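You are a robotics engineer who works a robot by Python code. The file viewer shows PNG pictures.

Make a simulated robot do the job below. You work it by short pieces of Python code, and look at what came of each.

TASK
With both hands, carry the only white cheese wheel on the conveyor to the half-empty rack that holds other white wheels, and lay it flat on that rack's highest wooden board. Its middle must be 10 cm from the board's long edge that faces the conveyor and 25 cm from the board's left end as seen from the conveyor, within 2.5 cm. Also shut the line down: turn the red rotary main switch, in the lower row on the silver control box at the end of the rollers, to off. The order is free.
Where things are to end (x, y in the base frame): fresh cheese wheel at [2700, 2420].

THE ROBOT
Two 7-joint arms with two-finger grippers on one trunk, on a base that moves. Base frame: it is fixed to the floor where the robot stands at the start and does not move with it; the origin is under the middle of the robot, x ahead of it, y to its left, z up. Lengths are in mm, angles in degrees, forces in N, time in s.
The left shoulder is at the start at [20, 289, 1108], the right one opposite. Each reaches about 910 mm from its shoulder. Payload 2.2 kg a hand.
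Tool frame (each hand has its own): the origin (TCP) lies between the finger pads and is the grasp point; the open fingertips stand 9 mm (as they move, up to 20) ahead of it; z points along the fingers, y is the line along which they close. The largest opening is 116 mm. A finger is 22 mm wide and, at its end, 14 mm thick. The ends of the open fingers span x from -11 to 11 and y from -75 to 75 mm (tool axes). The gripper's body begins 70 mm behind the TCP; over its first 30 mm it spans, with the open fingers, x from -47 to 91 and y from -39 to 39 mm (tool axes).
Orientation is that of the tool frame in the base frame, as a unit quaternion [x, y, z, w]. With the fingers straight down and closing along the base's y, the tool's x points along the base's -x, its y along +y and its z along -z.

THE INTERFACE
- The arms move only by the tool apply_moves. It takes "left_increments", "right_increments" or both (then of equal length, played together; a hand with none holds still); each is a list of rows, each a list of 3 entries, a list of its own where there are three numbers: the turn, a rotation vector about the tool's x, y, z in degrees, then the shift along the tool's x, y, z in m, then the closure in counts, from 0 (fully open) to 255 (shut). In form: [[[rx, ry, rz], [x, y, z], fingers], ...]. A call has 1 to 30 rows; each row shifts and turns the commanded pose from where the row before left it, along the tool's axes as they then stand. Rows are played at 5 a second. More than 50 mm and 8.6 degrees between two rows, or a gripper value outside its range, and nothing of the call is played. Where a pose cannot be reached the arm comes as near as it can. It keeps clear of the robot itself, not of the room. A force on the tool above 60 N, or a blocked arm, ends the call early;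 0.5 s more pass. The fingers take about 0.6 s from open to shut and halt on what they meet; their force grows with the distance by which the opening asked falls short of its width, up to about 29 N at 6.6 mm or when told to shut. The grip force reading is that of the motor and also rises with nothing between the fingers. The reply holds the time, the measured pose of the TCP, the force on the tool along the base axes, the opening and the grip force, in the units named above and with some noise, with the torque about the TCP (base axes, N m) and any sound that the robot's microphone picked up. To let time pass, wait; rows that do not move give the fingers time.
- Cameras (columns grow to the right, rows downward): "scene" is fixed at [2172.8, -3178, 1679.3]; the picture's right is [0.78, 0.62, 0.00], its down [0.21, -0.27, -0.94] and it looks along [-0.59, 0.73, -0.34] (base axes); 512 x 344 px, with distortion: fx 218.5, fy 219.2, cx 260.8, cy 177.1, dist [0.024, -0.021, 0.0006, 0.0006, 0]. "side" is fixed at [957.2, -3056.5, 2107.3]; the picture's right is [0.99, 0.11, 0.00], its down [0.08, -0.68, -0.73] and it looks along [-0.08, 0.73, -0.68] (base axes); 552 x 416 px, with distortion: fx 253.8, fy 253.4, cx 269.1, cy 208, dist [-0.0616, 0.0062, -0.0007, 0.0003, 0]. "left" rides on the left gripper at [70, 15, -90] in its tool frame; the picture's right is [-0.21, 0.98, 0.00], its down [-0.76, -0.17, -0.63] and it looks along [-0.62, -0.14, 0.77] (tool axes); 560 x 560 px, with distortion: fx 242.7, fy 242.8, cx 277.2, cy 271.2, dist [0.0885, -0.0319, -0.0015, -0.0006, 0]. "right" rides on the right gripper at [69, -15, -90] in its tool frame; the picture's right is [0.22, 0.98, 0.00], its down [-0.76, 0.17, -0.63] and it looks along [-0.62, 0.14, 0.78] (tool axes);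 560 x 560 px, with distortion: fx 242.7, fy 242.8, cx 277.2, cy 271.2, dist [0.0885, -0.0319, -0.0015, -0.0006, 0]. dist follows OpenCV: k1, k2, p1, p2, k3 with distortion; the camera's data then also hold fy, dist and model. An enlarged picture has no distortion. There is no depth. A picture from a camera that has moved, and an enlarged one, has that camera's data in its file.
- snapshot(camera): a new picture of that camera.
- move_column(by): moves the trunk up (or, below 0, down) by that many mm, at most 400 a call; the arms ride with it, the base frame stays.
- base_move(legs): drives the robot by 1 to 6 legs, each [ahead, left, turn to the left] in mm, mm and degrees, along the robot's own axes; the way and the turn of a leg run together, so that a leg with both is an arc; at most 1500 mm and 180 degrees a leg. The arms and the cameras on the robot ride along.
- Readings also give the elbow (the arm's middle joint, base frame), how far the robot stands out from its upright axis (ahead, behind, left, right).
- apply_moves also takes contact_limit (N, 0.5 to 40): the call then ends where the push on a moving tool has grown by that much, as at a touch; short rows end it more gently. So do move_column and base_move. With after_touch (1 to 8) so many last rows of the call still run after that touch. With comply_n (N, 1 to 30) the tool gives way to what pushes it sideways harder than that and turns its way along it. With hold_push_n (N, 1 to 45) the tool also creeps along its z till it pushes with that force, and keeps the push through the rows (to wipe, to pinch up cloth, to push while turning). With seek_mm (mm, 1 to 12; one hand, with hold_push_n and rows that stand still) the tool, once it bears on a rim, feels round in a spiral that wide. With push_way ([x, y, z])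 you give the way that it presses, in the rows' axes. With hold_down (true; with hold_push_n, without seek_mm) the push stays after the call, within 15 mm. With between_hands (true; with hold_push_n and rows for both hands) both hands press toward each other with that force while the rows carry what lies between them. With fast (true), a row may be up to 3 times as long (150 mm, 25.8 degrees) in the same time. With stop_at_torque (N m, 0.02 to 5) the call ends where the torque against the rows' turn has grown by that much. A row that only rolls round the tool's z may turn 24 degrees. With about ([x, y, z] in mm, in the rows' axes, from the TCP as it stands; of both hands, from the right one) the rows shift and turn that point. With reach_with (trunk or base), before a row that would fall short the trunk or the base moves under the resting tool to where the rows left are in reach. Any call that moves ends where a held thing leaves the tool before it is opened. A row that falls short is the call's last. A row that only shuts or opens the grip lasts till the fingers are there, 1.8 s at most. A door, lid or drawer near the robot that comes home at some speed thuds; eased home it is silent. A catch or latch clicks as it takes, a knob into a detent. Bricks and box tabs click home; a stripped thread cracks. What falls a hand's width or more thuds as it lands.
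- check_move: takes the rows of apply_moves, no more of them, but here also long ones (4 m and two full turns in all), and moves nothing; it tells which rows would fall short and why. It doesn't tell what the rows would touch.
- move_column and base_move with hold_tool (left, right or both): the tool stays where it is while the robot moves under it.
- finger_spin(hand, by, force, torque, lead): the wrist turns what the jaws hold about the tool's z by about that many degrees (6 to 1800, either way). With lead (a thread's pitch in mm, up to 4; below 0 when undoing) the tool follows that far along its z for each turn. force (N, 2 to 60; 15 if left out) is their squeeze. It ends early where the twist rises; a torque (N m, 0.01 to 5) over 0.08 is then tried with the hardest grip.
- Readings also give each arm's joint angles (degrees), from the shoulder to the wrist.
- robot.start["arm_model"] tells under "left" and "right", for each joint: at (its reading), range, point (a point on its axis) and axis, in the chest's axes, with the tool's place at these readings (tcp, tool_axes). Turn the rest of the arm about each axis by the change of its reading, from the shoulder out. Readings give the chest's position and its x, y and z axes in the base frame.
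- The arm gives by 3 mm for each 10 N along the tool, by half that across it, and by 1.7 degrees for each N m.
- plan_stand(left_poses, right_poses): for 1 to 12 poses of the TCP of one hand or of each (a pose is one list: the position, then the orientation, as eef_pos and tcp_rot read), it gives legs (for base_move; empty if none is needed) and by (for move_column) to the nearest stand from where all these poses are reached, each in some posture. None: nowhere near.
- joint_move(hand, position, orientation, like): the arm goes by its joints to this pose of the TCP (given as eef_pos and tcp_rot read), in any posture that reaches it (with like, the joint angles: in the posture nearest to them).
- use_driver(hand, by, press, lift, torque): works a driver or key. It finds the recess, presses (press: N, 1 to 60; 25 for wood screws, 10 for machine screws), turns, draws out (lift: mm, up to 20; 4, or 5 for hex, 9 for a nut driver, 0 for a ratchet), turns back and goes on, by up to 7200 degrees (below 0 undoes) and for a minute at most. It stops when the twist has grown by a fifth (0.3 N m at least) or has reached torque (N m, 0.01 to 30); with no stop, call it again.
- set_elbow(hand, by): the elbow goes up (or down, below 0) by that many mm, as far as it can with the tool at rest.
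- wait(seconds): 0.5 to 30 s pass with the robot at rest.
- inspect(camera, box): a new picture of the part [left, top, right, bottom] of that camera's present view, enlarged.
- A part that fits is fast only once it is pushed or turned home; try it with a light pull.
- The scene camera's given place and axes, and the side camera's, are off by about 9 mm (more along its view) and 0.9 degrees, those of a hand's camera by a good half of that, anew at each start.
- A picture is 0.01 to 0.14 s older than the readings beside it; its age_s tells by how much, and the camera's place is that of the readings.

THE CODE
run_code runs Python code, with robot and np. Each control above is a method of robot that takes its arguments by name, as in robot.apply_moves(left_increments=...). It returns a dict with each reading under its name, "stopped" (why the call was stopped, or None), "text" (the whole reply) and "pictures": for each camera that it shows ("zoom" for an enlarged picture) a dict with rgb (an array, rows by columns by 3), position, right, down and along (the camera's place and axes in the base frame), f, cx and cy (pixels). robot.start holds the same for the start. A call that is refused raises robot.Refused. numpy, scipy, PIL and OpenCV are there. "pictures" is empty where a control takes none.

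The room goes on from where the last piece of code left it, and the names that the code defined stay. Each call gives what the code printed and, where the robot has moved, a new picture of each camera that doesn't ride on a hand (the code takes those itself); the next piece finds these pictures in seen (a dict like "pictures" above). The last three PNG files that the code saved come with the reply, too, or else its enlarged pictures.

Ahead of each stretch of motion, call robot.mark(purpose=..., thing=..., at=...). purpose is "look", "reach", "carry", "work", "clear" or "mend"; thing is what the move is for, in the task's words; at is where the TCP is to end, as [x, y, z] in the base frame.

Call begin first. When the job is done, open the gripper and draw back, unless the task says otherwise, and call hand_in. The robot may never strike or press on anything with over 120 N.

Request:
begin()

```text
The code runs in /workdir/runs/start0.
t: 0.0
left_eef_pos: [419.8, 422.1, 1047.8]
left_tcp_rot: [0.0, 1.0, 0.0, 0.0]
left_force: [-0.5, 0.6, -0.8]
left_wrist_torque: [-0.04, 0.02, 0.01]
left_width: 114.4
left_grip_force: 0.1
left_joint angles: [161.2, -1.8, -23.3, 112.3, 11.5, -51.4, -28.8]
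left_elbow: [162.8, 288.8, 1446.0]
right_eef_pos: [397.6, -47.5, 965.7]
right_tcp_rot: [0.0, 1.0, -0.001, 0.001]
right_force: [-1.6, 1.0, -0.3]
right_wrist_torque: [0.0, 0.01, -0.05]
right_width: 114.3
right_grip_force: 0.1
right_joint angles: [148.4, -5.2, 37.3, 110.9, -22.3, -42.5, 51.7]
right_elbow: [230.6, -236.4, 1400.9]
trunk travel left (down, up): [-252.0, 238.0]
robot x, y, heading: [1.3, 1.2, -0.3]
stands out: [476.0, 274.0, 497.0, 349.0]
chest position: [3.4, 1.3, 1108.4]
chest axes: [[1.0, 0.0, -0.0034], [0.0, 1.0, -0.0016], [0.0034, 0.0016, 1.0]]
at 0 s; pictures: scene, side
```

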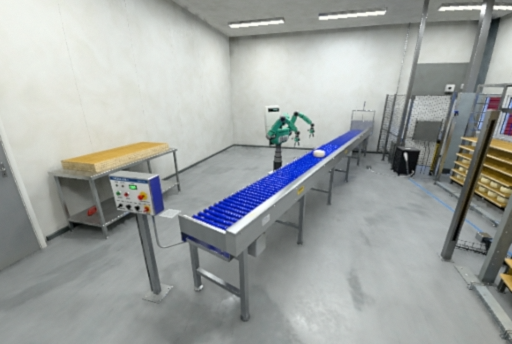

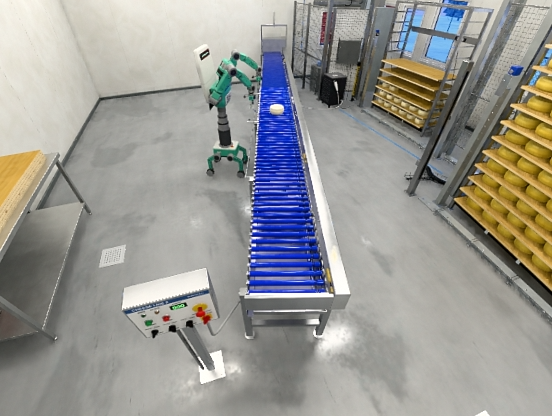

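```python
from PIL import Image
import json
print(robot.start.keys())
print(robot.start['arm_model'])
def save(p,name):
    Image.fromarray(p['rgb']).save(name)
def zoom(cam,box,name):
    r=robot.inspect(camera=cam,box=box); p=r['pictures']['zoom']; save(p,name); return p
z1=zoom('side',[340,0,480,140],'z1.png')
z2=zoom('side',[230,70,320,160],'z2.png')
z3=zoom('scene',[100,160,175,235],'z3.png')
print({k:v for k,v in z1.items() if k!='rgb'}, z1['rgb'].shape)
print({k:v for k,v in robot.start['pictures']['side'].items() if k!='rgb'})
```

```text
dict_keys(['stopped', 'text', 't', 'left_eef_pos', 'left_tcp_rot', 'left_force', 'left_wrist_torque', 'left_width', 'left_grip_force', 'left_joint angles', 'left_elbow', 'right_eef_pos', 'right_tcp_rot', 'right_force', 'right_wrist_torque', 'right_width', 'right_grip_force', 'right_joint angles', 'right_elbow', 'trunk travel left (down, up)', 'robot x, y, heading', 'stands out', 'chest position', 'chest axes', 'pictures', 'arm_model'])
{'left': {'at': [161.22, -1.84, -23.26, 112.33, 11.48, -51.4, -28.85], 'range': [[-66.0, 170.0], [-23.0, 147.0], [-147.0, 147.0], [2.0, 144.0], [-164.0, 164.0], [-115.0, 115.0], [-172.0, 172.0]], 'point': [[16.3, 213.9, 1.4], [16.3, 286.8, 1.5], [51.0, 283.2, 105.0], [159.6, 287.0, 337.6], [253.2, 331.3, 295.1], [410.4, 417.8, 153.7], [410.7, 417.9, 98.7]], 'axis': [[0.0, -1.0, -0.0016], [-0.9478, -0.0005, 0.3187], [-0.3186, 0.0336, -0.9473], [-0.3649, 0.918, 0.1553], [-0.6882, -0.3783, 0.6191], [0.4825, -0.8759, 0.001], [-0.0058, -0.002, 1.0]], 'slides': [False, False, False, False, False, False, False], 'tcp': [411.6, 418.2, -54.0], 'tool_axes': [[-1.0, 0.0, -0.0058], [0.0, 1.0, 0.002], [0.0058, 0.002, -1.0]]}, 'right': {'at': [148.4, -5.21, 37.29, 110.87, -22.31, -42.52, 51.7], 'range': [[-66.0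, 170.0], [-23.0, 147.0], [-147.0, 147.0], [2.0, 144.0], [-164.0, 164.0], [-115.0, 115.0], [-172.0, 172.0]], 'point': [[16.3, -217.4, 0.8], [16.3, -290.3, 0.6], [72.9, -280.5, 93.5], [225.5, -238.9, 295.7], [293.4, -172.3, 236.6], [390.0, -50.6, 69.0], [390.3, -50.5, 14.0]], 'axis': [[0.0, -1.0, -0.0016], [0.8535, 0.0008, -0.5211], [0.5189, 0.0895, 0.8501], [-0.5547, 0.7919, 0.2553], [0.4229, 0.5325, -0.7332], [0.7852, -0.6192, 0.0032], [0.006, 0.0024, -1.0]], 'slides': [False, False, False, False, False, False, False], 'tcp': [391.2, -50.1, -138.6], 'tool_axes': [[-1.0, -0.0008, -0.006], [-0.0008, 1.0, 0.0024], [0.006, 0.0024, -1.0]]}}
{'position': array([  957.2, -3056.5,  2107.3]), 'right': array([0.9934, 0.1148, 0.    ]), 'down': array([ 0.078 , -0.6753, -0.7334]), 'along': array([-0.0842,  0.7285, -0.6798]), 'f': 670.9, 'cx': -122.0, 'cy': 598.6, 'age_s': 0.027} (417, 552, 3)
{'position': array([  957.2, -3056.5,  2107.3]), 'right': array([0.9934, 0.1148, 0.    ]), 'down': array([ 0.078 , -0.6753, -0.7334]), 'along': array([-0.0842,  0.7285, -0.6798]), 'f': 253.8, 'cx': 269.1, 'cy': 208.0, 'fy': 253.4, 'dist': array([-0.0616,  0.0062, -0.0007,  0.0003,  0.    ]), 'model': 'radial', 'age_s': 0.027}
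at 0 s; pictures: z1.png, z2.png, z3.png
```

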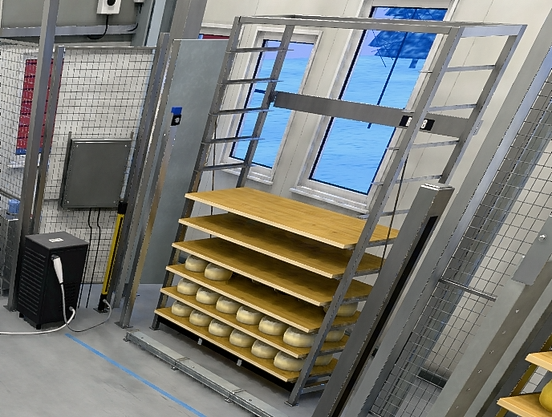

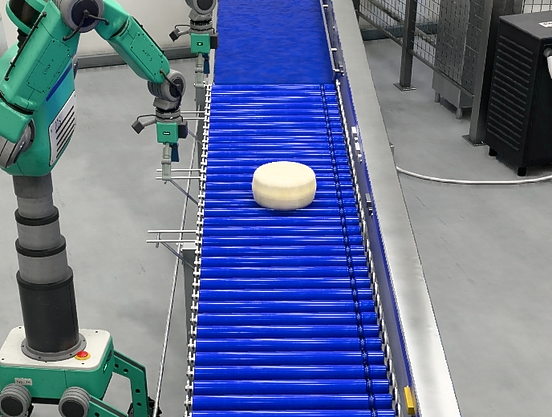

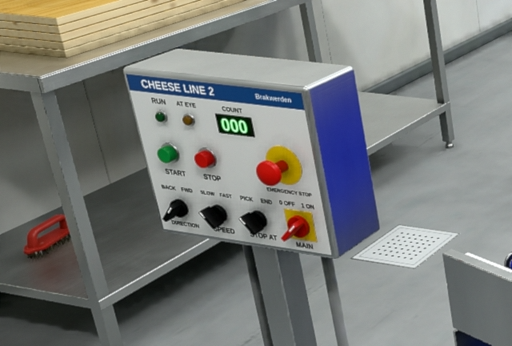

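```python
L0=robot.snapshot(camera='left')['pictures']['left']; R0=robot.snapshot(camera='right')['pictures']['right']
save(L0,'L0.png');save(R0,'R0.png')
z4=zoom('side',[115,260,230,346],'z4.png')
for p in (L0,R0): print({k:v for k,v in p.items() if k!='rgb'})
```

```text
{'position': array([ 348.8,  437.8, 1138. ]), 'right': array([ 0.2164,  0.9763, -0.0021]), 'down': array([ 0.7565, -0.1664,  0.6325]), 'along': array([ 0.6171, -0.1384, -0.7746]), 'f': 242.7, 'cx': 277.2, 'cy': 271.2, 'fy': 242.8, 'dist': array([ 0.0885, -0.0319, -0.0015, -0.0006,  0.    ]), 'model': 'radial', 'age_s': 0.023}
{'position': array([ 327.8,  -62.7, 1056.6]), 'right': array([-0.2158,  0.9764, -0.    ]), 'down': array([0.7573, 0.1674, 0.6313]), 'along': array([ 0.6165,  0.1362, -0.7755]), 'f': 242.7, 'cx': 277.2, 'cy': 271.2, 'fy': 242.8, 'dist': array([ 0.0885, -0.0319, -0.0015, -0.0006,  0.    ]), 'model': 'radial', 'age_s': 0.046}
at 0 s; pictures: L0.png, R0.png, z4.png
```

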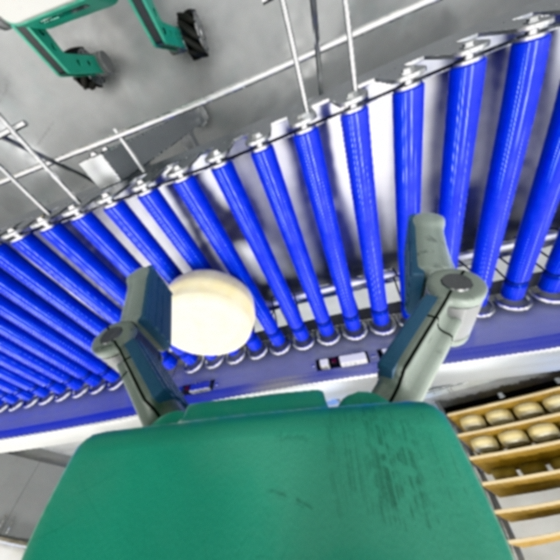

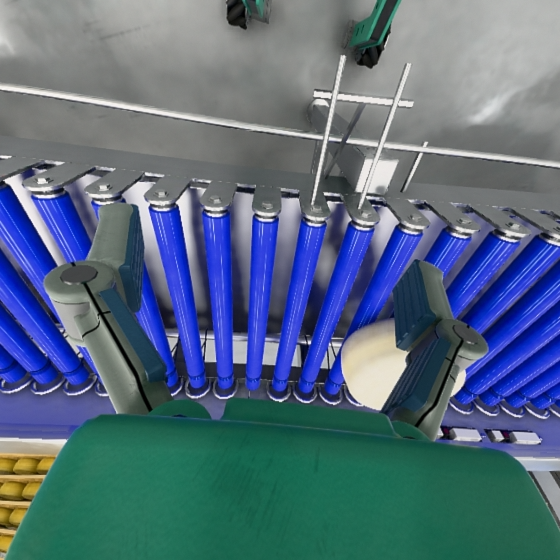

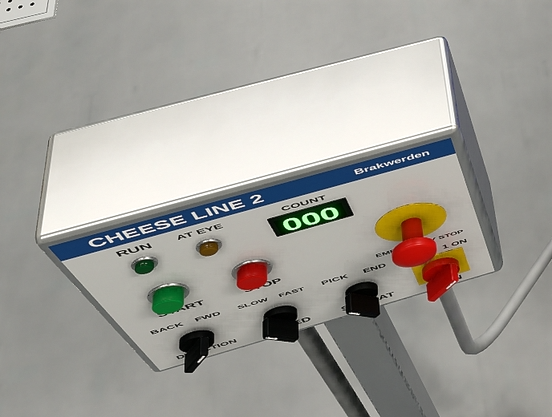

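```python
z5=zoom('scene',[412,100,512,230],'z5.png')
z6=zoom('scene',[290,130,350,170],'z6.png')
z7=zoom('scene',[130,195,160,220],'z7.png')
```

```text
at 0 s; pictures: z5.png, z6.png, z7.png
```

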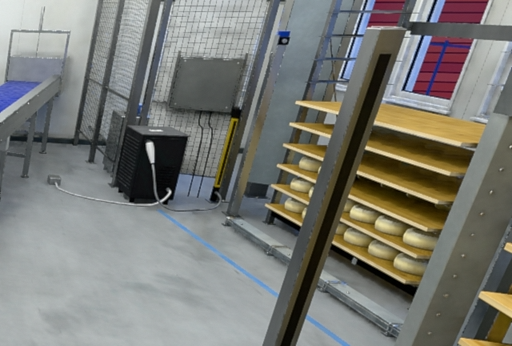

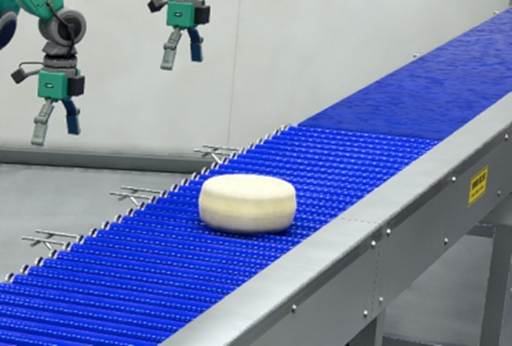

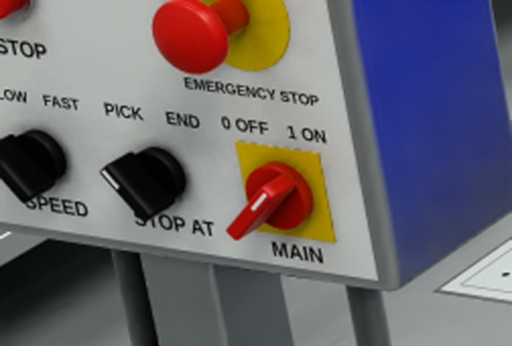

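```python
import cv2
from scipy.spatial.transform import Rotation as Rot
np.set_printoptions(precision=1,suppress=True,linewidth=150)
def ray(p,u,v):
    f=p['f']; fy=p.get('fy',f)
    if 'dist' in p and p['dist'] is not None:
        K=np.array([[f,0,p['cx']],[0,fy,p['cy']],[0,0,1]])
        x,y=cv2.undistortPointsIter(np.array([[[u,v]]],float),K,np.array(p['dist'],float),None,None,(3,100,1e-9))[0,0]
    else: x=(u-p['cx'])/f; y=(v-p['cy'])/fy
    d=x*np.array(p['right'])+y*np.array(p['down'])+np.array(p['along'])
    return np.array(p['position'],float),d/np.linalg.norm(d)
def onz(p,u,v,z):
    o,d=ray(p,u,v); return o+d*(z-o[2])/d[2]
def onplane(p,u,v,pt,n):
    o,d=ray(p,u,v); return o+d*np.dot(np.array(pt)-o,n)/np.dot(d,n)
def tri(*obs):
    A=np.zeros((3,3));b=np.zeros(3);rs=[ray(*o) for o in obs]
    for o,d in rs:
        M=np.eye(3)-np.outer(d,d);A+=M;b+=M@o
    x=np.linalg.solve(A,b)
    return x,np.array([np.linalg.norm(np.cross(x-o,d)) for o,d in rs])
def proj(p,X):
    X=np.atleast_2d(np.array(X,float))-p['position']
    c=np.stack([X@p['right'],X@p['down'],X@p['along']],1)
    f=p['f']; fy=p.get('fy',f)
    K=np.array([[f,0,p['cx']],[0,fy,p['cy']],[0,0,1]],float)
    return cv2.projectPoints(c,np.zeros(3),np.zeros(3),K,np.array(p.get('dist',np.zeros(5)),float))[0][:,0]
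SC=robot.start['pictures']['scene'];SD=robot.start['pictures']['side']
print('wheel top',tri((z2,284,175),(z6,247,188)))
print('wheel mid',tri((z2,284,185),(z6,247,204)),tri((L0,208,313),(R0,400,368)))
print('estop',tri((z3,269,173),(z4,414,251)))
print('main',tri((z3,298,226),(z4,440,268)))
print('box TL',tri((z3,125,68),(z4,38,243)))
print('box TR',tri((z3,311,88),(z4,456,132)))
print('box BL',tri((z3,164,229),(z4,155,371)))
print('box BR',tri((z3,335,257),(z4,497,271)))
print('box TRback',tri((z3,354,67),(z4,444,38)))
print('board FL',tri((z1,186,195),(z5,295,102)))
print('board FR',onz(z1,345,249,1000),onz(z1,186,195,1000))
for nm,uv in dict(convL=(244,293),convR=(351,294),).items(): print(nm,onz(SD,*uv,750))
print('leg',onz(SD,250,338,0),onz(SD,319,336,0),onz(SC,199,289,0),onz(SC,245,319,0))
print('post',onz(SD,212,367,0),onz(SC,158,293,0))
Image.fromarray(SD['rgb']).resize((1104,832),Image.LANCZOS).save('sd.png')
Image.fromarray(SC['rgb']).resize((1024*5//4,688*5//4),Image.LANCZOS).save('sc.png')
```

```text
wheel top (array([668.6, 312.4, 807.1]), array([7.4, 7.4]))
wheel mid (array([668.1, 321.7, 773.2]), array([8.3, 8.3])) (array([671.3, 230. , 827.6]), array([2.2, 2.2]))
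estop (array([  594.7, -2595.4,   996.5]), array([1.4, 1.4]))
main (array([  593.4, -2567.4,   891.7]), array([0.5, 0.5]))
box TL (array([  313.6, -2676.6,  1129.4]), array([5.5, 5.5]))
box TR (array([  642. , -2533. ,  1128.8]), array([5.3, 5.3]))
box BL (array([  316.2, -2678.6,   837.5]), array([4.7, 4.7]))
box BR (array([  641. , -2540.7,   838.8]), array([1.9, 1.9]))
box TRback (array([  600.7, -2439.1,  1130. ]), array([2., 2.]))
board FL (array([2564.5, 2829.9,  913.2]), array([11.7, 11.7]))
board FR [3065.3 1260.3 1000. ] [2465.1 2454.2 1000. ]
convL [  727.7 -2341.8   750. ]
convR [ 1346.9 -2279.8   750. ]
leg [  720. -2329.     0.] [ 1265.9 -2252.1     0. ] [  744.8 -2310.4     0. ] [ 1278.3 -2260.      0. ]
post [  475.  -2571.8     0. ] [  488.  -2570.1     0. ]
at 0 s; pictures: sd.png, sc.png
```

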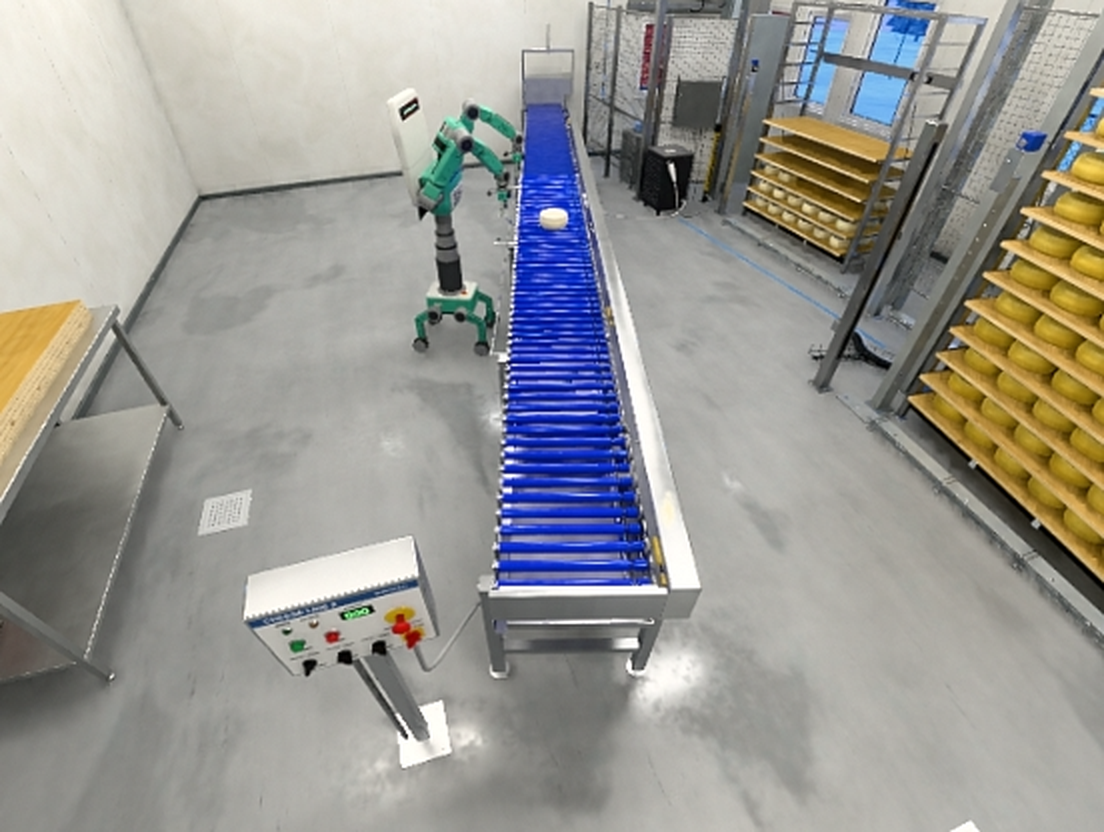

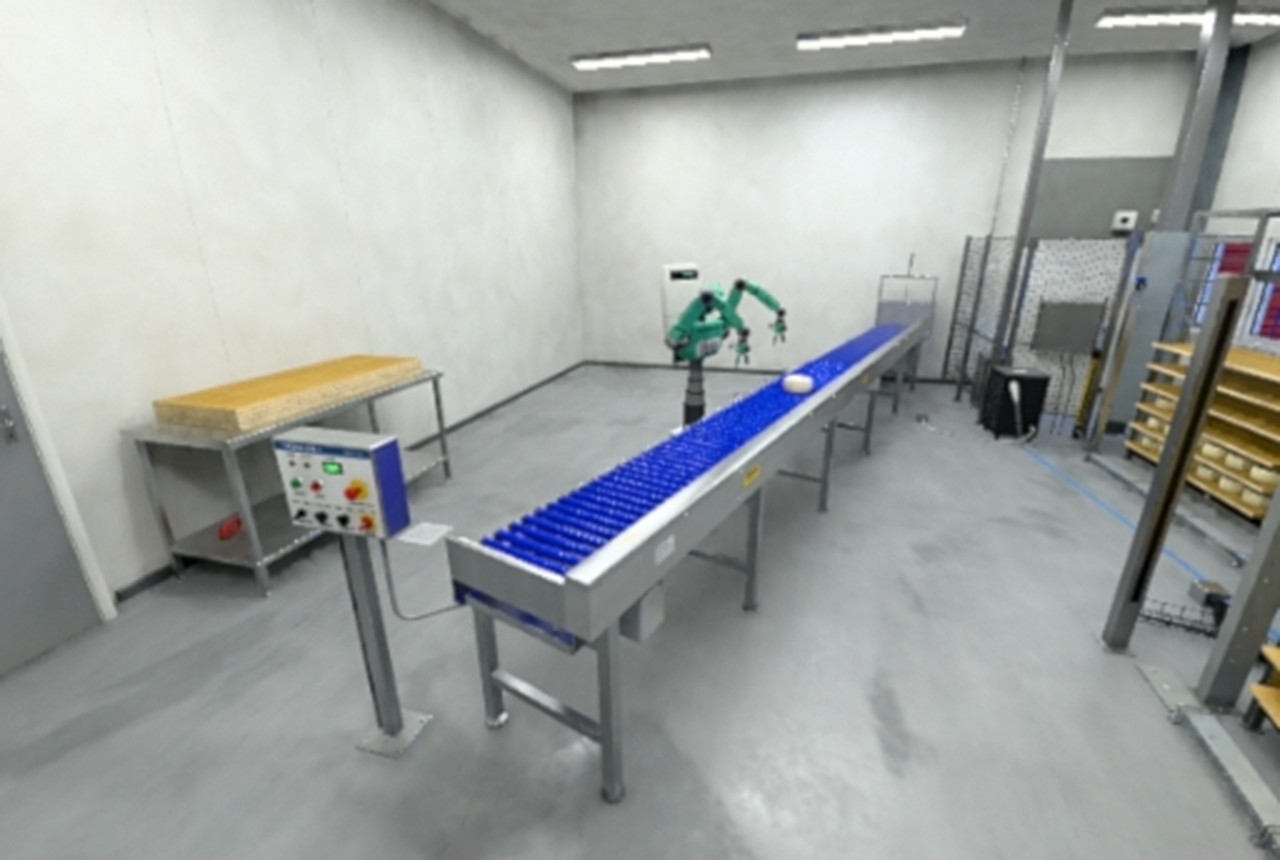

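```python
z8=zoom('side',[262,98,292,121],'z8.png')
z9=zoom('side',[365,40,425,85],'z9.png')
z10=zoom('scene',[308,146,330,161],'z10.png')
```

```text
at 0 s; pictures: z8.png, z9.png, z10.png
```

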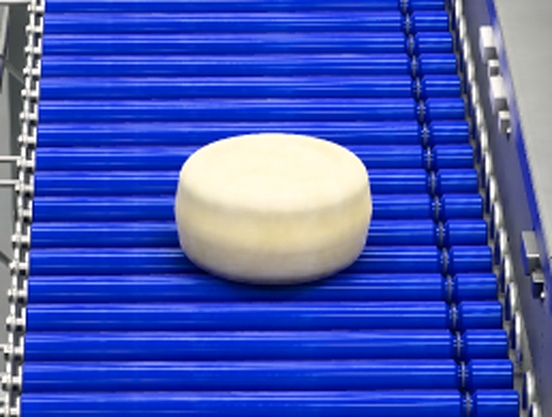

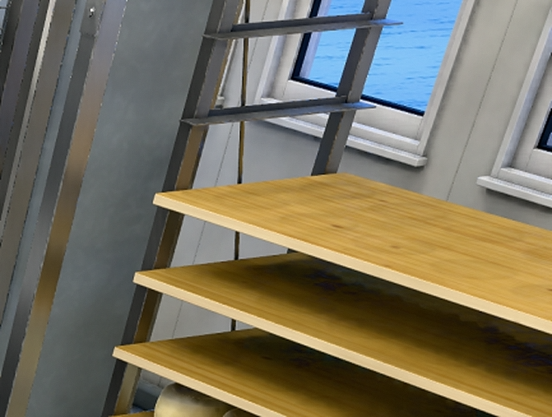

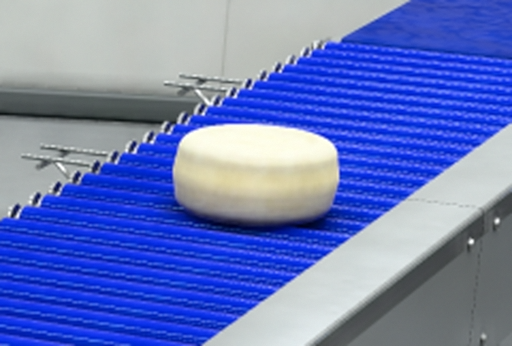

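```python
z11=zoom('left',[140,245,280,385],'z11.png')
z12=zoom('right',[325,295,485,455],'z12.png')
z13=zoom('left',[420,360,560,560],'z13.png')
```

```text
at 0 s; pictures: z11.png, z12.png, z13.png
```

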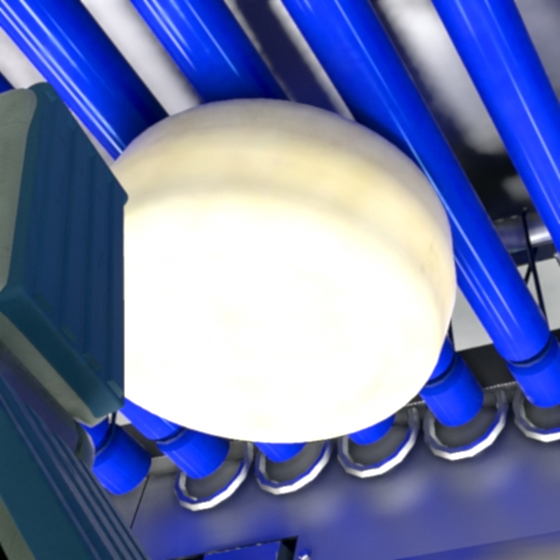

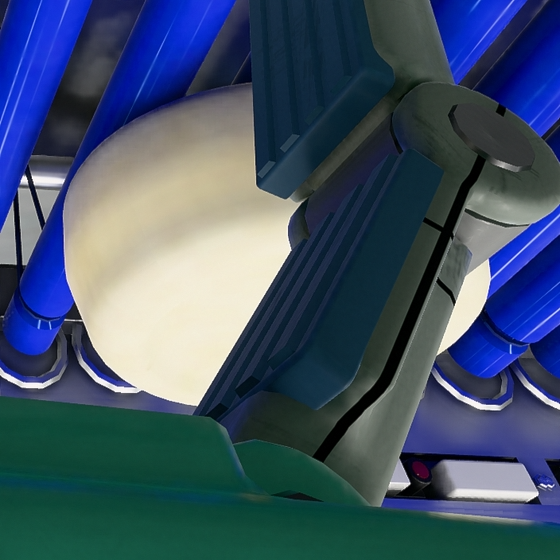

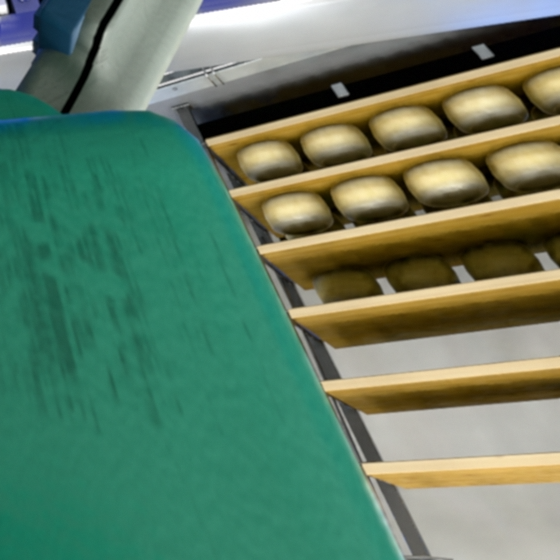

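```python
z14=zoom('side',[240,68,275,108],'z14.png')
z15=zoom('scene',[290,126,322,148],'z15.png')
z16=zoom('side',[410,60,460,140],'z16.png')
S=robot.start
for h in ('left','right'):
    for s in (-1,1):
        X=np.array(S[h+'_eef_pos'])+[0,s*64,-9]
        print(h,s,proj(z14,X),proj(z15,X))
```

```text
left -1 [[283.9 210.1]] [[287.2 156. ]]
left 1 [[298.  178.7]] [[335.3 142.5]]
right -1 [[208.8 413.4]] [[ 67.1 283.4]]
right 1 [[226.5 372.8]] [[125.  265.4]]
at 0 s; pictures: z14.png, z15.png, z16.png
```

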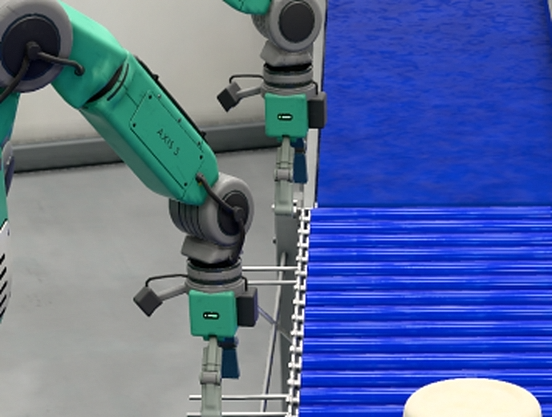

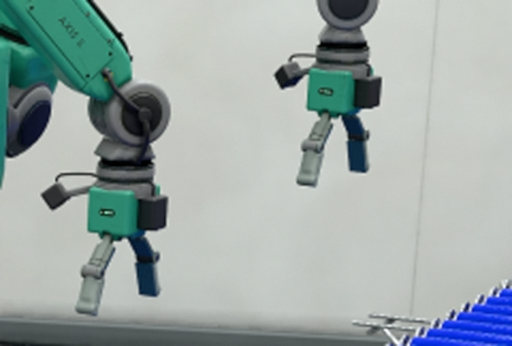

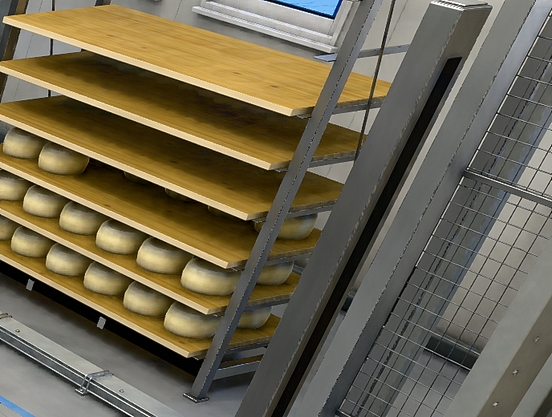

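```python
from scipy.optimize import least_squares
cams=['scene','side','left','right']
for p in (z1,z2,z4,z8,z9,z14,z16,SD): p['cam']='side'
for p in (z3,z5,z6,z7,z10,z15,SC): p['cam']='scene'
for p in (L0,z11,z13): p['cam']='left'
for p in (R0,z12): p['cam']='right'
def corr(p,c):
    B=np.stack([p['right'],p['down'],p['along']],1)
    B2=B@Rot.from_rotvec(np.radians(c[:3])).as_matrix()
    q=dict(p);q['right'],q['down'],q['along']=B2.T;q['position']=np.array(p['position'])+B@c[3:];return q
lp=np.array(S['left_eef_pos']);rp=np.array(S['right_eef_pos'])
known=[(lp+[0,-64,-9],[(z14,283,212),(z15,306,184)]),(lp+[0,64,-9],[(z14,298,181),(z15,358,171)]),
(rp+[0,-64,-9],[(z15,87,313)]),(rp+[0,64,-9],[(z14,230,376),(z15,149,294)])]
free={'wheeltop':[(z8,273,167),(z10,256,145)],
'estop':[(z3,269,173),(z4,414,251)],'TL':[(z3,125,68),(z4,38,243)],'TR':[(z3,311,88),(z4,456,132)],'BL':[(z3,164,229),(z4,155,371)],'BR':[(z3,335,257),(z4,497,271)],'TRb':[(z3,354,67),(z4,444,38)],
'bFL':[(z9,156,194),(z5,295,101)],'bFR':[(z16,294,110),(z13,362,476)],
'b2FR':[(z16,270,165),(z13,325,394),(z5,461,175)],'b3FR':[(z16,248,214),(z13,293,321),(z5,447,203)],'b4FR':[(z16,227,262),(z13,261,256),(z5,435,231)],'b5FR':[(z16,208,308),(z13,233,198),(z5,424,258)],'b6FR':[(z16,188,351),(z13,208,147),(z5,413,283)],
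'b2FL':[(z9,136,273),(z5,289,123)],'b3FL':[(z9,115,348),(z5,283,144)],
'rod1':[(R0,343,57),(z14,190,414),(z10,24,156)],'rod2':[(R0,408,64),(z14,190,397),(z10,41,146)],
}
floor={'f1':[(SD,250,337),(SC,199,288)],'f2':[(SD,319,335),(SC,245,318)]}
names=list(free)+list(floor); allp={**free,**floor}
x0=np.concatenate([np.zeros(24)]+[tri(*allp[n])[0] for n in names])
def res(x):
    C={c:x[6*i:6*i+6] for i,c in enumerate(cams)};r=[]
    for c in cams:
        s=1 if c in('scene','side') else .6
        r+=list(C[c][:3]/(.6*s))+list(C[c][3:]/(7*s))
    def add(X,obs):
        for p,u,v in obs: r.extend((proj(corr(p,C[p['cam']]),X)[0]-[u,v])/(2 if p['f']>300 else 1))
    for X,obs in known: add(X,obs)
    for i,n in enumerate(names):
        X=x[24+3*i:27+3*i];add(X,allp[n])
        if n in floor:r.append((X[2]-5)/5)
    P={n:x[24+3*i:27+3*i] for i,n in enumerate(names)}
    for a,b in(('bFL','bFR'),('b2FL','b2FR'),('TL','TR'),('BL','BR')): r.append((P[a][2]-P[b][2])/2)
    for a,b in(('bFR','b6FR'),('TL','BL'),('TR','BR')): r+=list((P[a][:2]-P[b][:2])/5)
    return np.array(r)
sol=least_squares(res,x0,loss='soft_l1')
CC={c:sol.x[6*i:6*i+6] for i,c in enumerate(cams)}
for c in cams: print(c,np.round(CC[c],2).tolist())
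P={n:sol.x[24+3*i:27+3*i] for i,n in enumerate(names)}
for n in names: print(n,P[n])
print(np.abs(sol.fun).max(),np.std(sol.fun))
def K(p): return corr(p,CC[p['cam']])
```

```text
scene [0.5, -0.43, -0.17, 2.79, 0.54, -0.95]
side [-0.1, 0.12, 0.16, -9.81, -7.23, -1.59]
left [0.07, 0.19, -0.8, 0.86, -0.55, 0.01]
right [-0.24, 0.14, 0.17, 399.37, 66.35, 2.19]
wheeltop [679.9 209.3 861.1]
estop [  587.7 -2598.6  1009.2]
TL [  309.2 -2682.1  1143.2]
TR [  635.3 -2540.4  1143. ]
BL [  309.9 -2682.7   850.9]
BR [  633.5 -2543.6   851. ]
TRb [  595.4 -2445.2  1144.7]
bFL [2519.4 2641.3  963.4]
bFR [3166.9 1465.1  963.1]
b2FR [3174.3 1471.7  800.5]
b3FR [3173.5 1479.5  637.4]
b4FR [3171.8 1476.1  474. ]
b5FR [3174.1 1475.7  308.7]
b6FR [3166.8 1467.   150.3]
b2FL [2522.7 2640.9  800.9]
b3FL [2499.3 2555.2  662. ]
rod1 [275.  406.  752.5]
rod2 [266.1 475.3 750.6]
f1 [  710.7 -2310.4     5. ]
f2 [ 1256.7 -2245.9     5.3]
95.08850692106088 8.022955508865625
at 0 s; pictures: none, as the robot has not moved
```

```python
for k in('rod1','rod2','b3FL'): free.pop(k)
names=list(free)+list(floor); allp={**free,**floor}
x0=np.concatenate([np.zeros(24)]+[tri(*allp[n])[0] for n in names])
sol=least_squares(res,x0,loss='soft_l1')
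CC={c:sol.x[6*i:6*i+6] for i,c in enumerate(cams)}
for c in cams: print(c,np.round(CC[c],2).tolist())
P={n:sol.x[24+3*i:27+3*i] for i,n in enumerate(names)}
for n in names: print(n,P[n])
print(np.abs(sol.fun).max(),np.std(sol.fun))
e=P['bFR']-P['bFL'];e/=np.linalg.norm(e);n=np.array([-e[1],e[0],0]);print('target',P['bFL']+250*e+100*n,np.degrees(np.arctan2(n[1],n[0])))
def ortho(p,z,x0,x1,y0,y1,s,grid=500):
    xs=np.arange(x0,x1,s);ys=np.arange(y1,y0,-s);X,Y=np.meshgrid(xs,ys)
    W=np.stack([X.ravel(),Y.ravel(),np.full(X.size,z)],1).astype(float)
    uv=proj(p,W);c=(W-p['position']);d=c@p['along'];bad=(d<=0)|(np.hypot(c@p['right'],c@p['down'])>1.8*d);uv[bad]=-10
    im=cv2.remap(p['rgb'],uv[:,0].reshape(X.shape).astype('f4'),uv[:,1].reshape(X.shape).astype('f4'),cv2.INTER_CUBIC)
    im=np.ascontiguousarray(im)
    for gx in range(int(np.ceil(x0/grid))*grid,int(x1),grid):
        u=int((gx-x0)/s);cv2.line(im,(u,0),(u,len(ys)),(255,0,0),1);cv2.putText(im,str(gx),(u+2,12),0,.4,(255,255,0))
    for gy in range(int(np.ceil(y0/grid))*grid,int(y1),grid):
        v=int((y1-gy)/s);cv2.line(im,(0,v),(len(xs),v),(255,0,0),1);cv2.putText(im,str(gy),(2,v-2),0,.4,(255,255,0))
    return im
Image.fromarray(np.hstack([ortho(K(SD),0,-2000,4500,-4000,4000,8),ortho(K(SC),0,-2000,4500,-4000,4000,8)])).save('o.png')
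Image.fromarray(np.hstack([ortho(K(SD),800,-2000,2000,-3500,1500,6),ortho(K(SC),800,-2000,2000,-3500,1500,6)])).save('o2.png')
```

```text
scene [0.49, -0.38, -0.16, 0.98, 0.06, -1.01]
side [-0.07, 0.09, 0.16, -9.63, -6.69, -1.0]
left [0.08, 0.3, -1.1, 1.01, -0.55, -0.03]
right [-0.0, 0.0, 0.0, 0.0, 0.0, -0.0]
wheeltop [678.  218.  858.5]
estop [  587.6 -2598.5  1009.4]
TL [  309.2 -2682.   1143.2]
TR [  635.2 -2540.3  1143. ]
BL [  309.8 -2682.4   851.1]
BR [  633.3 -2543.5   851.1]
TRb [  595.2 -2445.2  1144.7]
bFL [2524.  2665.9  959.6]
bFR [3173.9 1484.1  959.2]
b2FR [3181.6 1490.9  795.9]
b3FR [3180.9 1498.6  632. ]
b4FR [3179.1 1495.   467.9]
b5FR [3181.3 1494.3  301.9]
b6FR [3173.8 1485.7  142.8]
b2FL [2527.3 2665.7  796.2]
f1 [  710.1 -2310.2     5. ]
f2 [ 1256.1 -2245.6     5.2]
3.04987715534273 0.6049255592324566
target [2732.1 2495.1  959.5] 28.806670547811
at 0 s; pictures: o.png, o2.png
```

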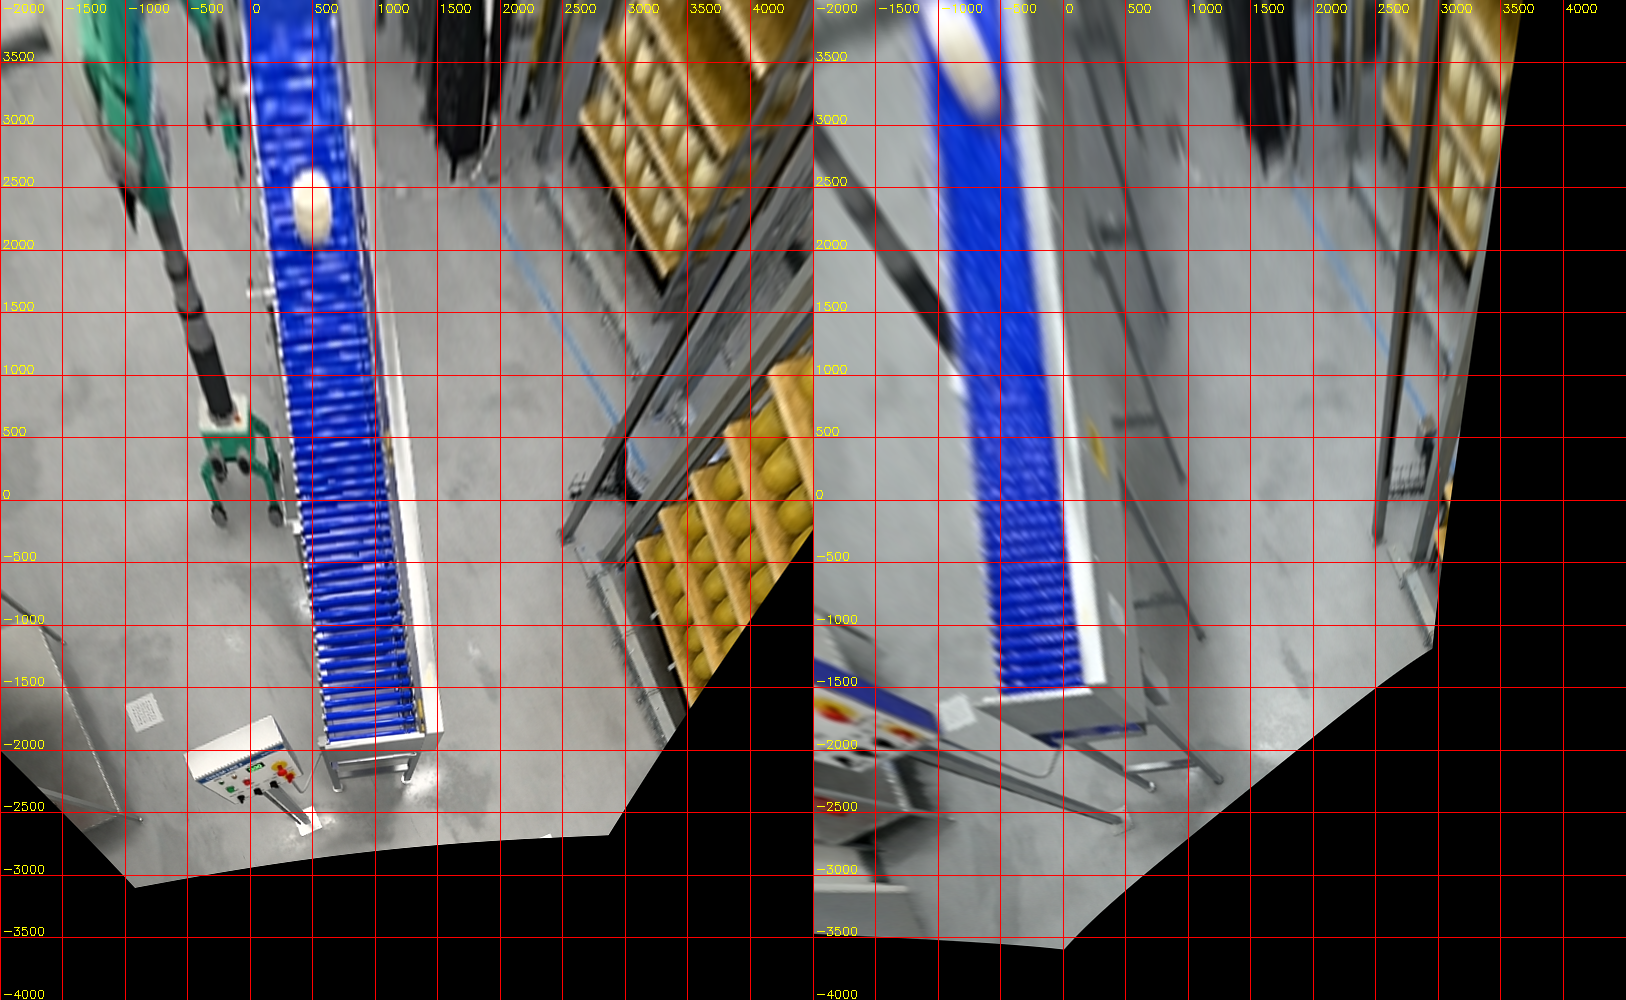

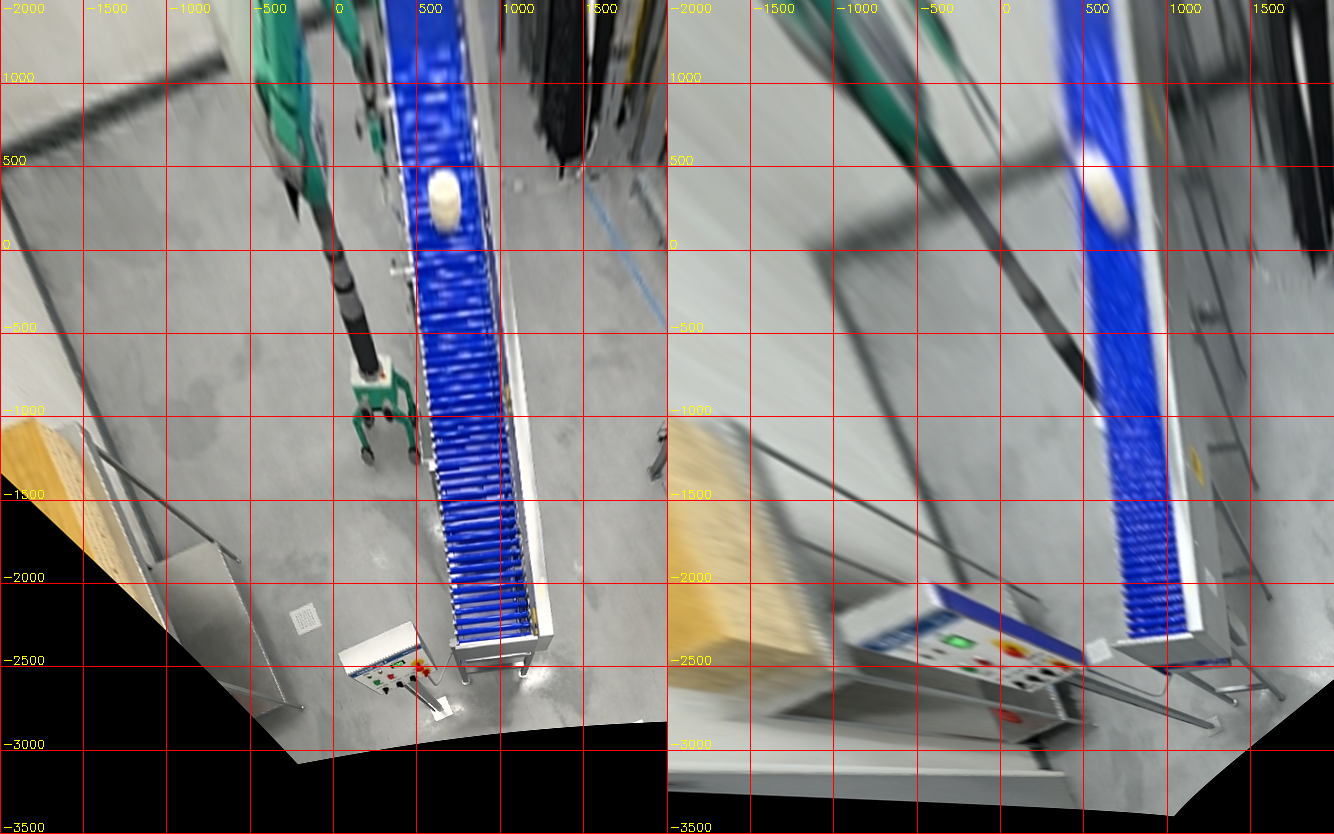

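```python
def wheelmask(p,seed,thr=0):
    im=p['rgb'].astype(int)
    m=((im[...,0]-im[...,2]>-35)&(im[...,0]>105)&(im[...,0]>=im[...,1]-2)).astype('u1')
    m=cv2.morphologyEx(m,cv2.MORPH_OPEN,np.ones((5,5),'u1'))
    n,l=cv2.connectedComponents(m);m=(l==l[seed[1],seed[0]]).astype('u1')
    c=max(cv2.findContours(m,cv2.RETR_EXTERNAL,cv2.CHAIN_APPROX_NONE)[0],key=len)[:,0]
    blue=((im[...,2]-im[...,0]>45)).astype('u1');blue=cv2.dilate(blue,np.ones((7,7),'u1'))
    return c[blue[c[:,1],c[:,0]]>0].astype(float)
def wheelpts(c,R,H,a,b,axis=None):
    t=np.linspace(-np.pi/2,np.pi/2,41);ph=np.linspace(0,2*np.pi,120,endpoint=False)
    r=R-a+a*np.abs(np.cos(t))**b; z=H/2*np.sign(t)*np.abs(np.sin(t))**b
    X=np.stack([np.outer(r,np.cos(ph)).ravel(),np.outer(r,np.sin(ph)).ravel(),np.repeat(z,len(ph))],1)
    if axis is not None: X=Rot.from_rotvec([axis[0],axis[1],0]).apply(X)
    return X+c
def sil_res(p,pts,X):
    h=cv2.convexHull(proj(p,X).astype('f4'),returnPoints=False)[:,0];uv=proj(p,X)[h]
    e=np.roll(uv,-1,0)-uv;nn=np.stack([e[:,1],-e[:,0]],1);nn/=np.linalg.norm(nn,axis=1)[:,None]+1e-12
    if np.mean(np.sum(nn*(uv-uv.mean(0)),1))<0: nn=-nn
    return (pts@nn.T-np.sum(nn*uv,1)).max(1)
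obs=[(K(z8),wheelmask(z8,(273,200))[::4]),(K(z10),wheelmask(z10,(256,170))[::4]),(K(z11),wheelmask(z11,(280,300))[::8]),(K(z12),wheelmask(z12,(180,260))[::8])]
def f(x):
    X=wheelpts(x[:3],*x[3:7]);r=[]
    for i,(p,pts) in enumerate(obs):
        off=x[7+2*i:9+2*i]
        r+=list(sil_res(p,pts+off,X))+list(off/p['f']*57.3/0.1)
    return np.array(r)
s=least_squares(f,[675,220,815,90,90,25,.7]+[0]*8,loss='soft_l1');print(np.round(s.x,2).tolist(),np.median(np.abs(s.fun)))
WS=s.x[3:7];W0=s.x[:3]
R_,H_,a_,b_=WS
for zz in (0,10,20,25,30,35,40):
    st=(zz/(H_/2))**(1/b_);print(zz,R_-a_+a_*(1-st*st)**(b_/2))
za=zoom('side',[300,260,370,330],'za.png');zb=zoom('scene',[205,215,265,260],'zb.png');zc=zoom('side',[345,85,445,160],'zc.png')
za['cam']='side';zb['cam']='scene';zc['cam']='side'
```

```text
code10:11: RuntimeWarning: divide by zero encountered in power
  r=R-a+a*np.abs(np.cos(t))**b; z=H/2*np.sign(t)*np.abs(np.sin(t))**b
code10:11: RuntimeWarning: invalid value encountered in multiply
  r=R-a+a*np.abs(np.cos(t))**b; z=H/2*np.sign(t)*np.abs(np.sin(t))**b
[685.77, 233.73, 818.68, 91.01, 67.34, 4.93, 1.89, 8.48, -0.29, 10.63, 4.63, 10.91, 0.09, 5.26, -7.53] 0.9758302311997005
0 91.00548196800673
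10 89.70456728616128
20 88.26475378950386
25 87.50662667817416
30 86.71356067538606
code10:31: RuntimeWarning: invalid value encountered in scalar power
  st=(zz/(H_/2))**(1/b_);print(zz,R_-a_+a_*(1-st*st)**(b_/2))
35 nan
40 nan
at 0 s; pictures: za.png, zb.png, zc.png
```

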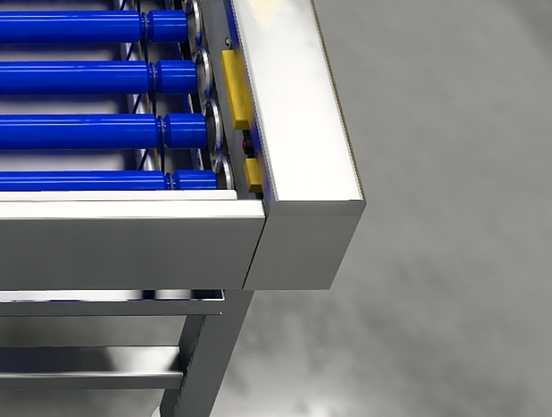

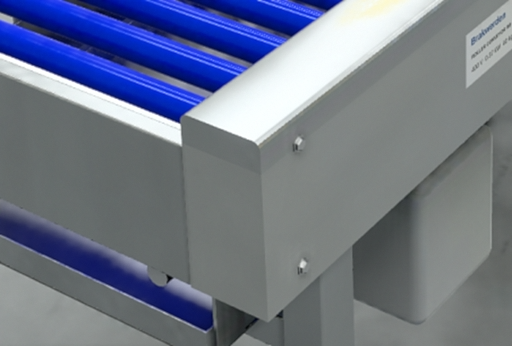

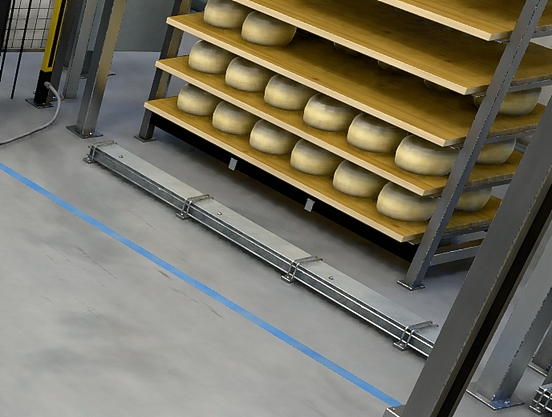

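```python
def wheelpts(c,R,H,a,b,axis=None):
    # barrel: side sag a at the faces, corner radius b
    zz=np.linspace(-1,1,15);core=np.stack([R-b-a*zz**2,(H/2-b)*zz],1)
    sl=np.arctan(2*a*zz/(H/2-b));side=core+b*np.stack([np.cos(sl),np.sin(sl)],1)
    t=np.linspace(sl[-1],np.pi/2,8)[1:];top=core[-1]+b*np.stack([np.cos(t),np.sin(t)],1)
    pr=np.vstack([top[::-1]*[1,-1],side,top]);r,z=pr.T
    ph=np.linspace(0,2*np.pi,120,endpoint=False)
    X=np.stack([np.outer(r,np.cos(ph)).ravel(),np.outer(r,np.sin(ph)).ravel(),np.repeat(z,len(ph))],1)
    if axis is not None: X=Rot.from_rotvec([axis[0],axis[1],0]).apply(X)
    return X+c
def f(x):
    X=wheelpts(x[:3],*x[3:7]);r=[]
    for i,(p,pts) in enumerate(obs):
        off=x[7+2*i:9+2*i]
        r+=list(sil_res(p,pts+off,X))+list(off/p['f']*57.3/0.3)
    return np.array(r)
s=least_squares(f,[680,230,815,90,90,5,15]+[0]*8,loss='cauchy',bounds=([-1e4]*3+[60,60,0,3]+[-99]*8,[1e4]*3+[120,120,20,29]+[99]*8));print(np.round(s.x,2).tolist(),np.median(np.abs(s.fun)))
WS=s.x[3:7];W0=s.x[:3]
print(wheelpts(np.zeros(3),*WS)[::120][14:,[0,2]].T)
ims=[]
for i,(p,pts) in enumerate(obs):
    im=p['rgb'].copy();h=cv2.convexHull((proj(p,wheelpts(W0,*WS))-s.x[7+2*i:9+2*i]).astype('i4'));cv2.polylines(im,[h],True,(255,0,0),1)
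    for u,v in pts: cv2.circle(im,(int(u),int(v)),1,(0,255,0),-1)
    ims.append(np.pad(im,((0,560-im.shape[0]),(0,560-im.shape[1]),(0,0))))
Image.fromarray(np.vstack([np.hstack(ims[:2]),np.hstack(ims[2:])])).save('w.png')
print('guard',tri((K(za),366,201),(K(zb),260,143)),tri((K(za),266,201),(K(zb),183,117)),tri((K(za),331,289),(K(zb),268,321)))
for nm,uv in dict(rail0=(88,162),rail1=(182,218),rail2=(285,281),rail3=(398,350),post=(80,137),legL=(143,141),legR=(410,291),t0=(0,167),t1=(398,403)).items(): print(nm,onz(K(zc),*uv,0))
print('table',onz(K(SD),56,339,0),onz(K(SD),91,214,0),onz(K(SC),107,238,0),onz(K(SC),179,192,0),tri((K(SD),59,154),(K(SC),177,149)))
print('wall',onz(K(SC),47,242,0),onz(K(SC),233,146,0),onz(K(SC),0,271,0))
```

```text
[680.82, 230.25, 820.26, 90.69, 72.12, 5.14, 5.09, 2.98, -1.23, 5.48, 2.37, 0.58, -3.27, 3.77, -4.38] 0.6068082179696916
[[90.7 90.6 90.2 89.7 88.9 87.9 86.7 85.3 84.9 84.4 83.8 83.1 82.2 81.4 80.5]
 [ 0.   4.7  9.3 14.  18.6 23.3 27.9 32.6 33.4 34.2 34.8 35.3 35.7 36.  36.1]]
guard (array([ 1301.8, -2352.6,   877.8]), array([1.1, 1.1])) (array([ 1213.3, -2357.2,   868.4]), array([0.9, 0.9])) (array([ 1305.1, -2354.3,   703.6]), array([2.3, 2.3]))
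rail0 [2296.2 2388.8    0. ]
rail1 [2564.2 1888.5    0. ]
rail2 [2812.9 1405.3    0. ]
rail3 [3046.   953.9    0. ]
post [2304.1 2654.1    0. ]
legL [2558.5 2638.5    0. ]
legR [3218.7 1376.2    0. ]
t0 [1936.8 2298.6    0. ]
t1 [2941.4  622.8    0. ]
table [ -866.6 -2558.      0. ] [-1475.3 -1147.1     0. ] [ -869.3 -2553.8     0. ] [-1481.8 -1155.2     0. ] (array([-1440.6, -1108.9,   831.3]), array([4.1, 4.1]))
wall [-1359.4 -3064.7     0. ] [-3838.5  2574.6    -0. ] [-1084.9 -3508.2     0. ]
at 0 s; pictures: w.png
```

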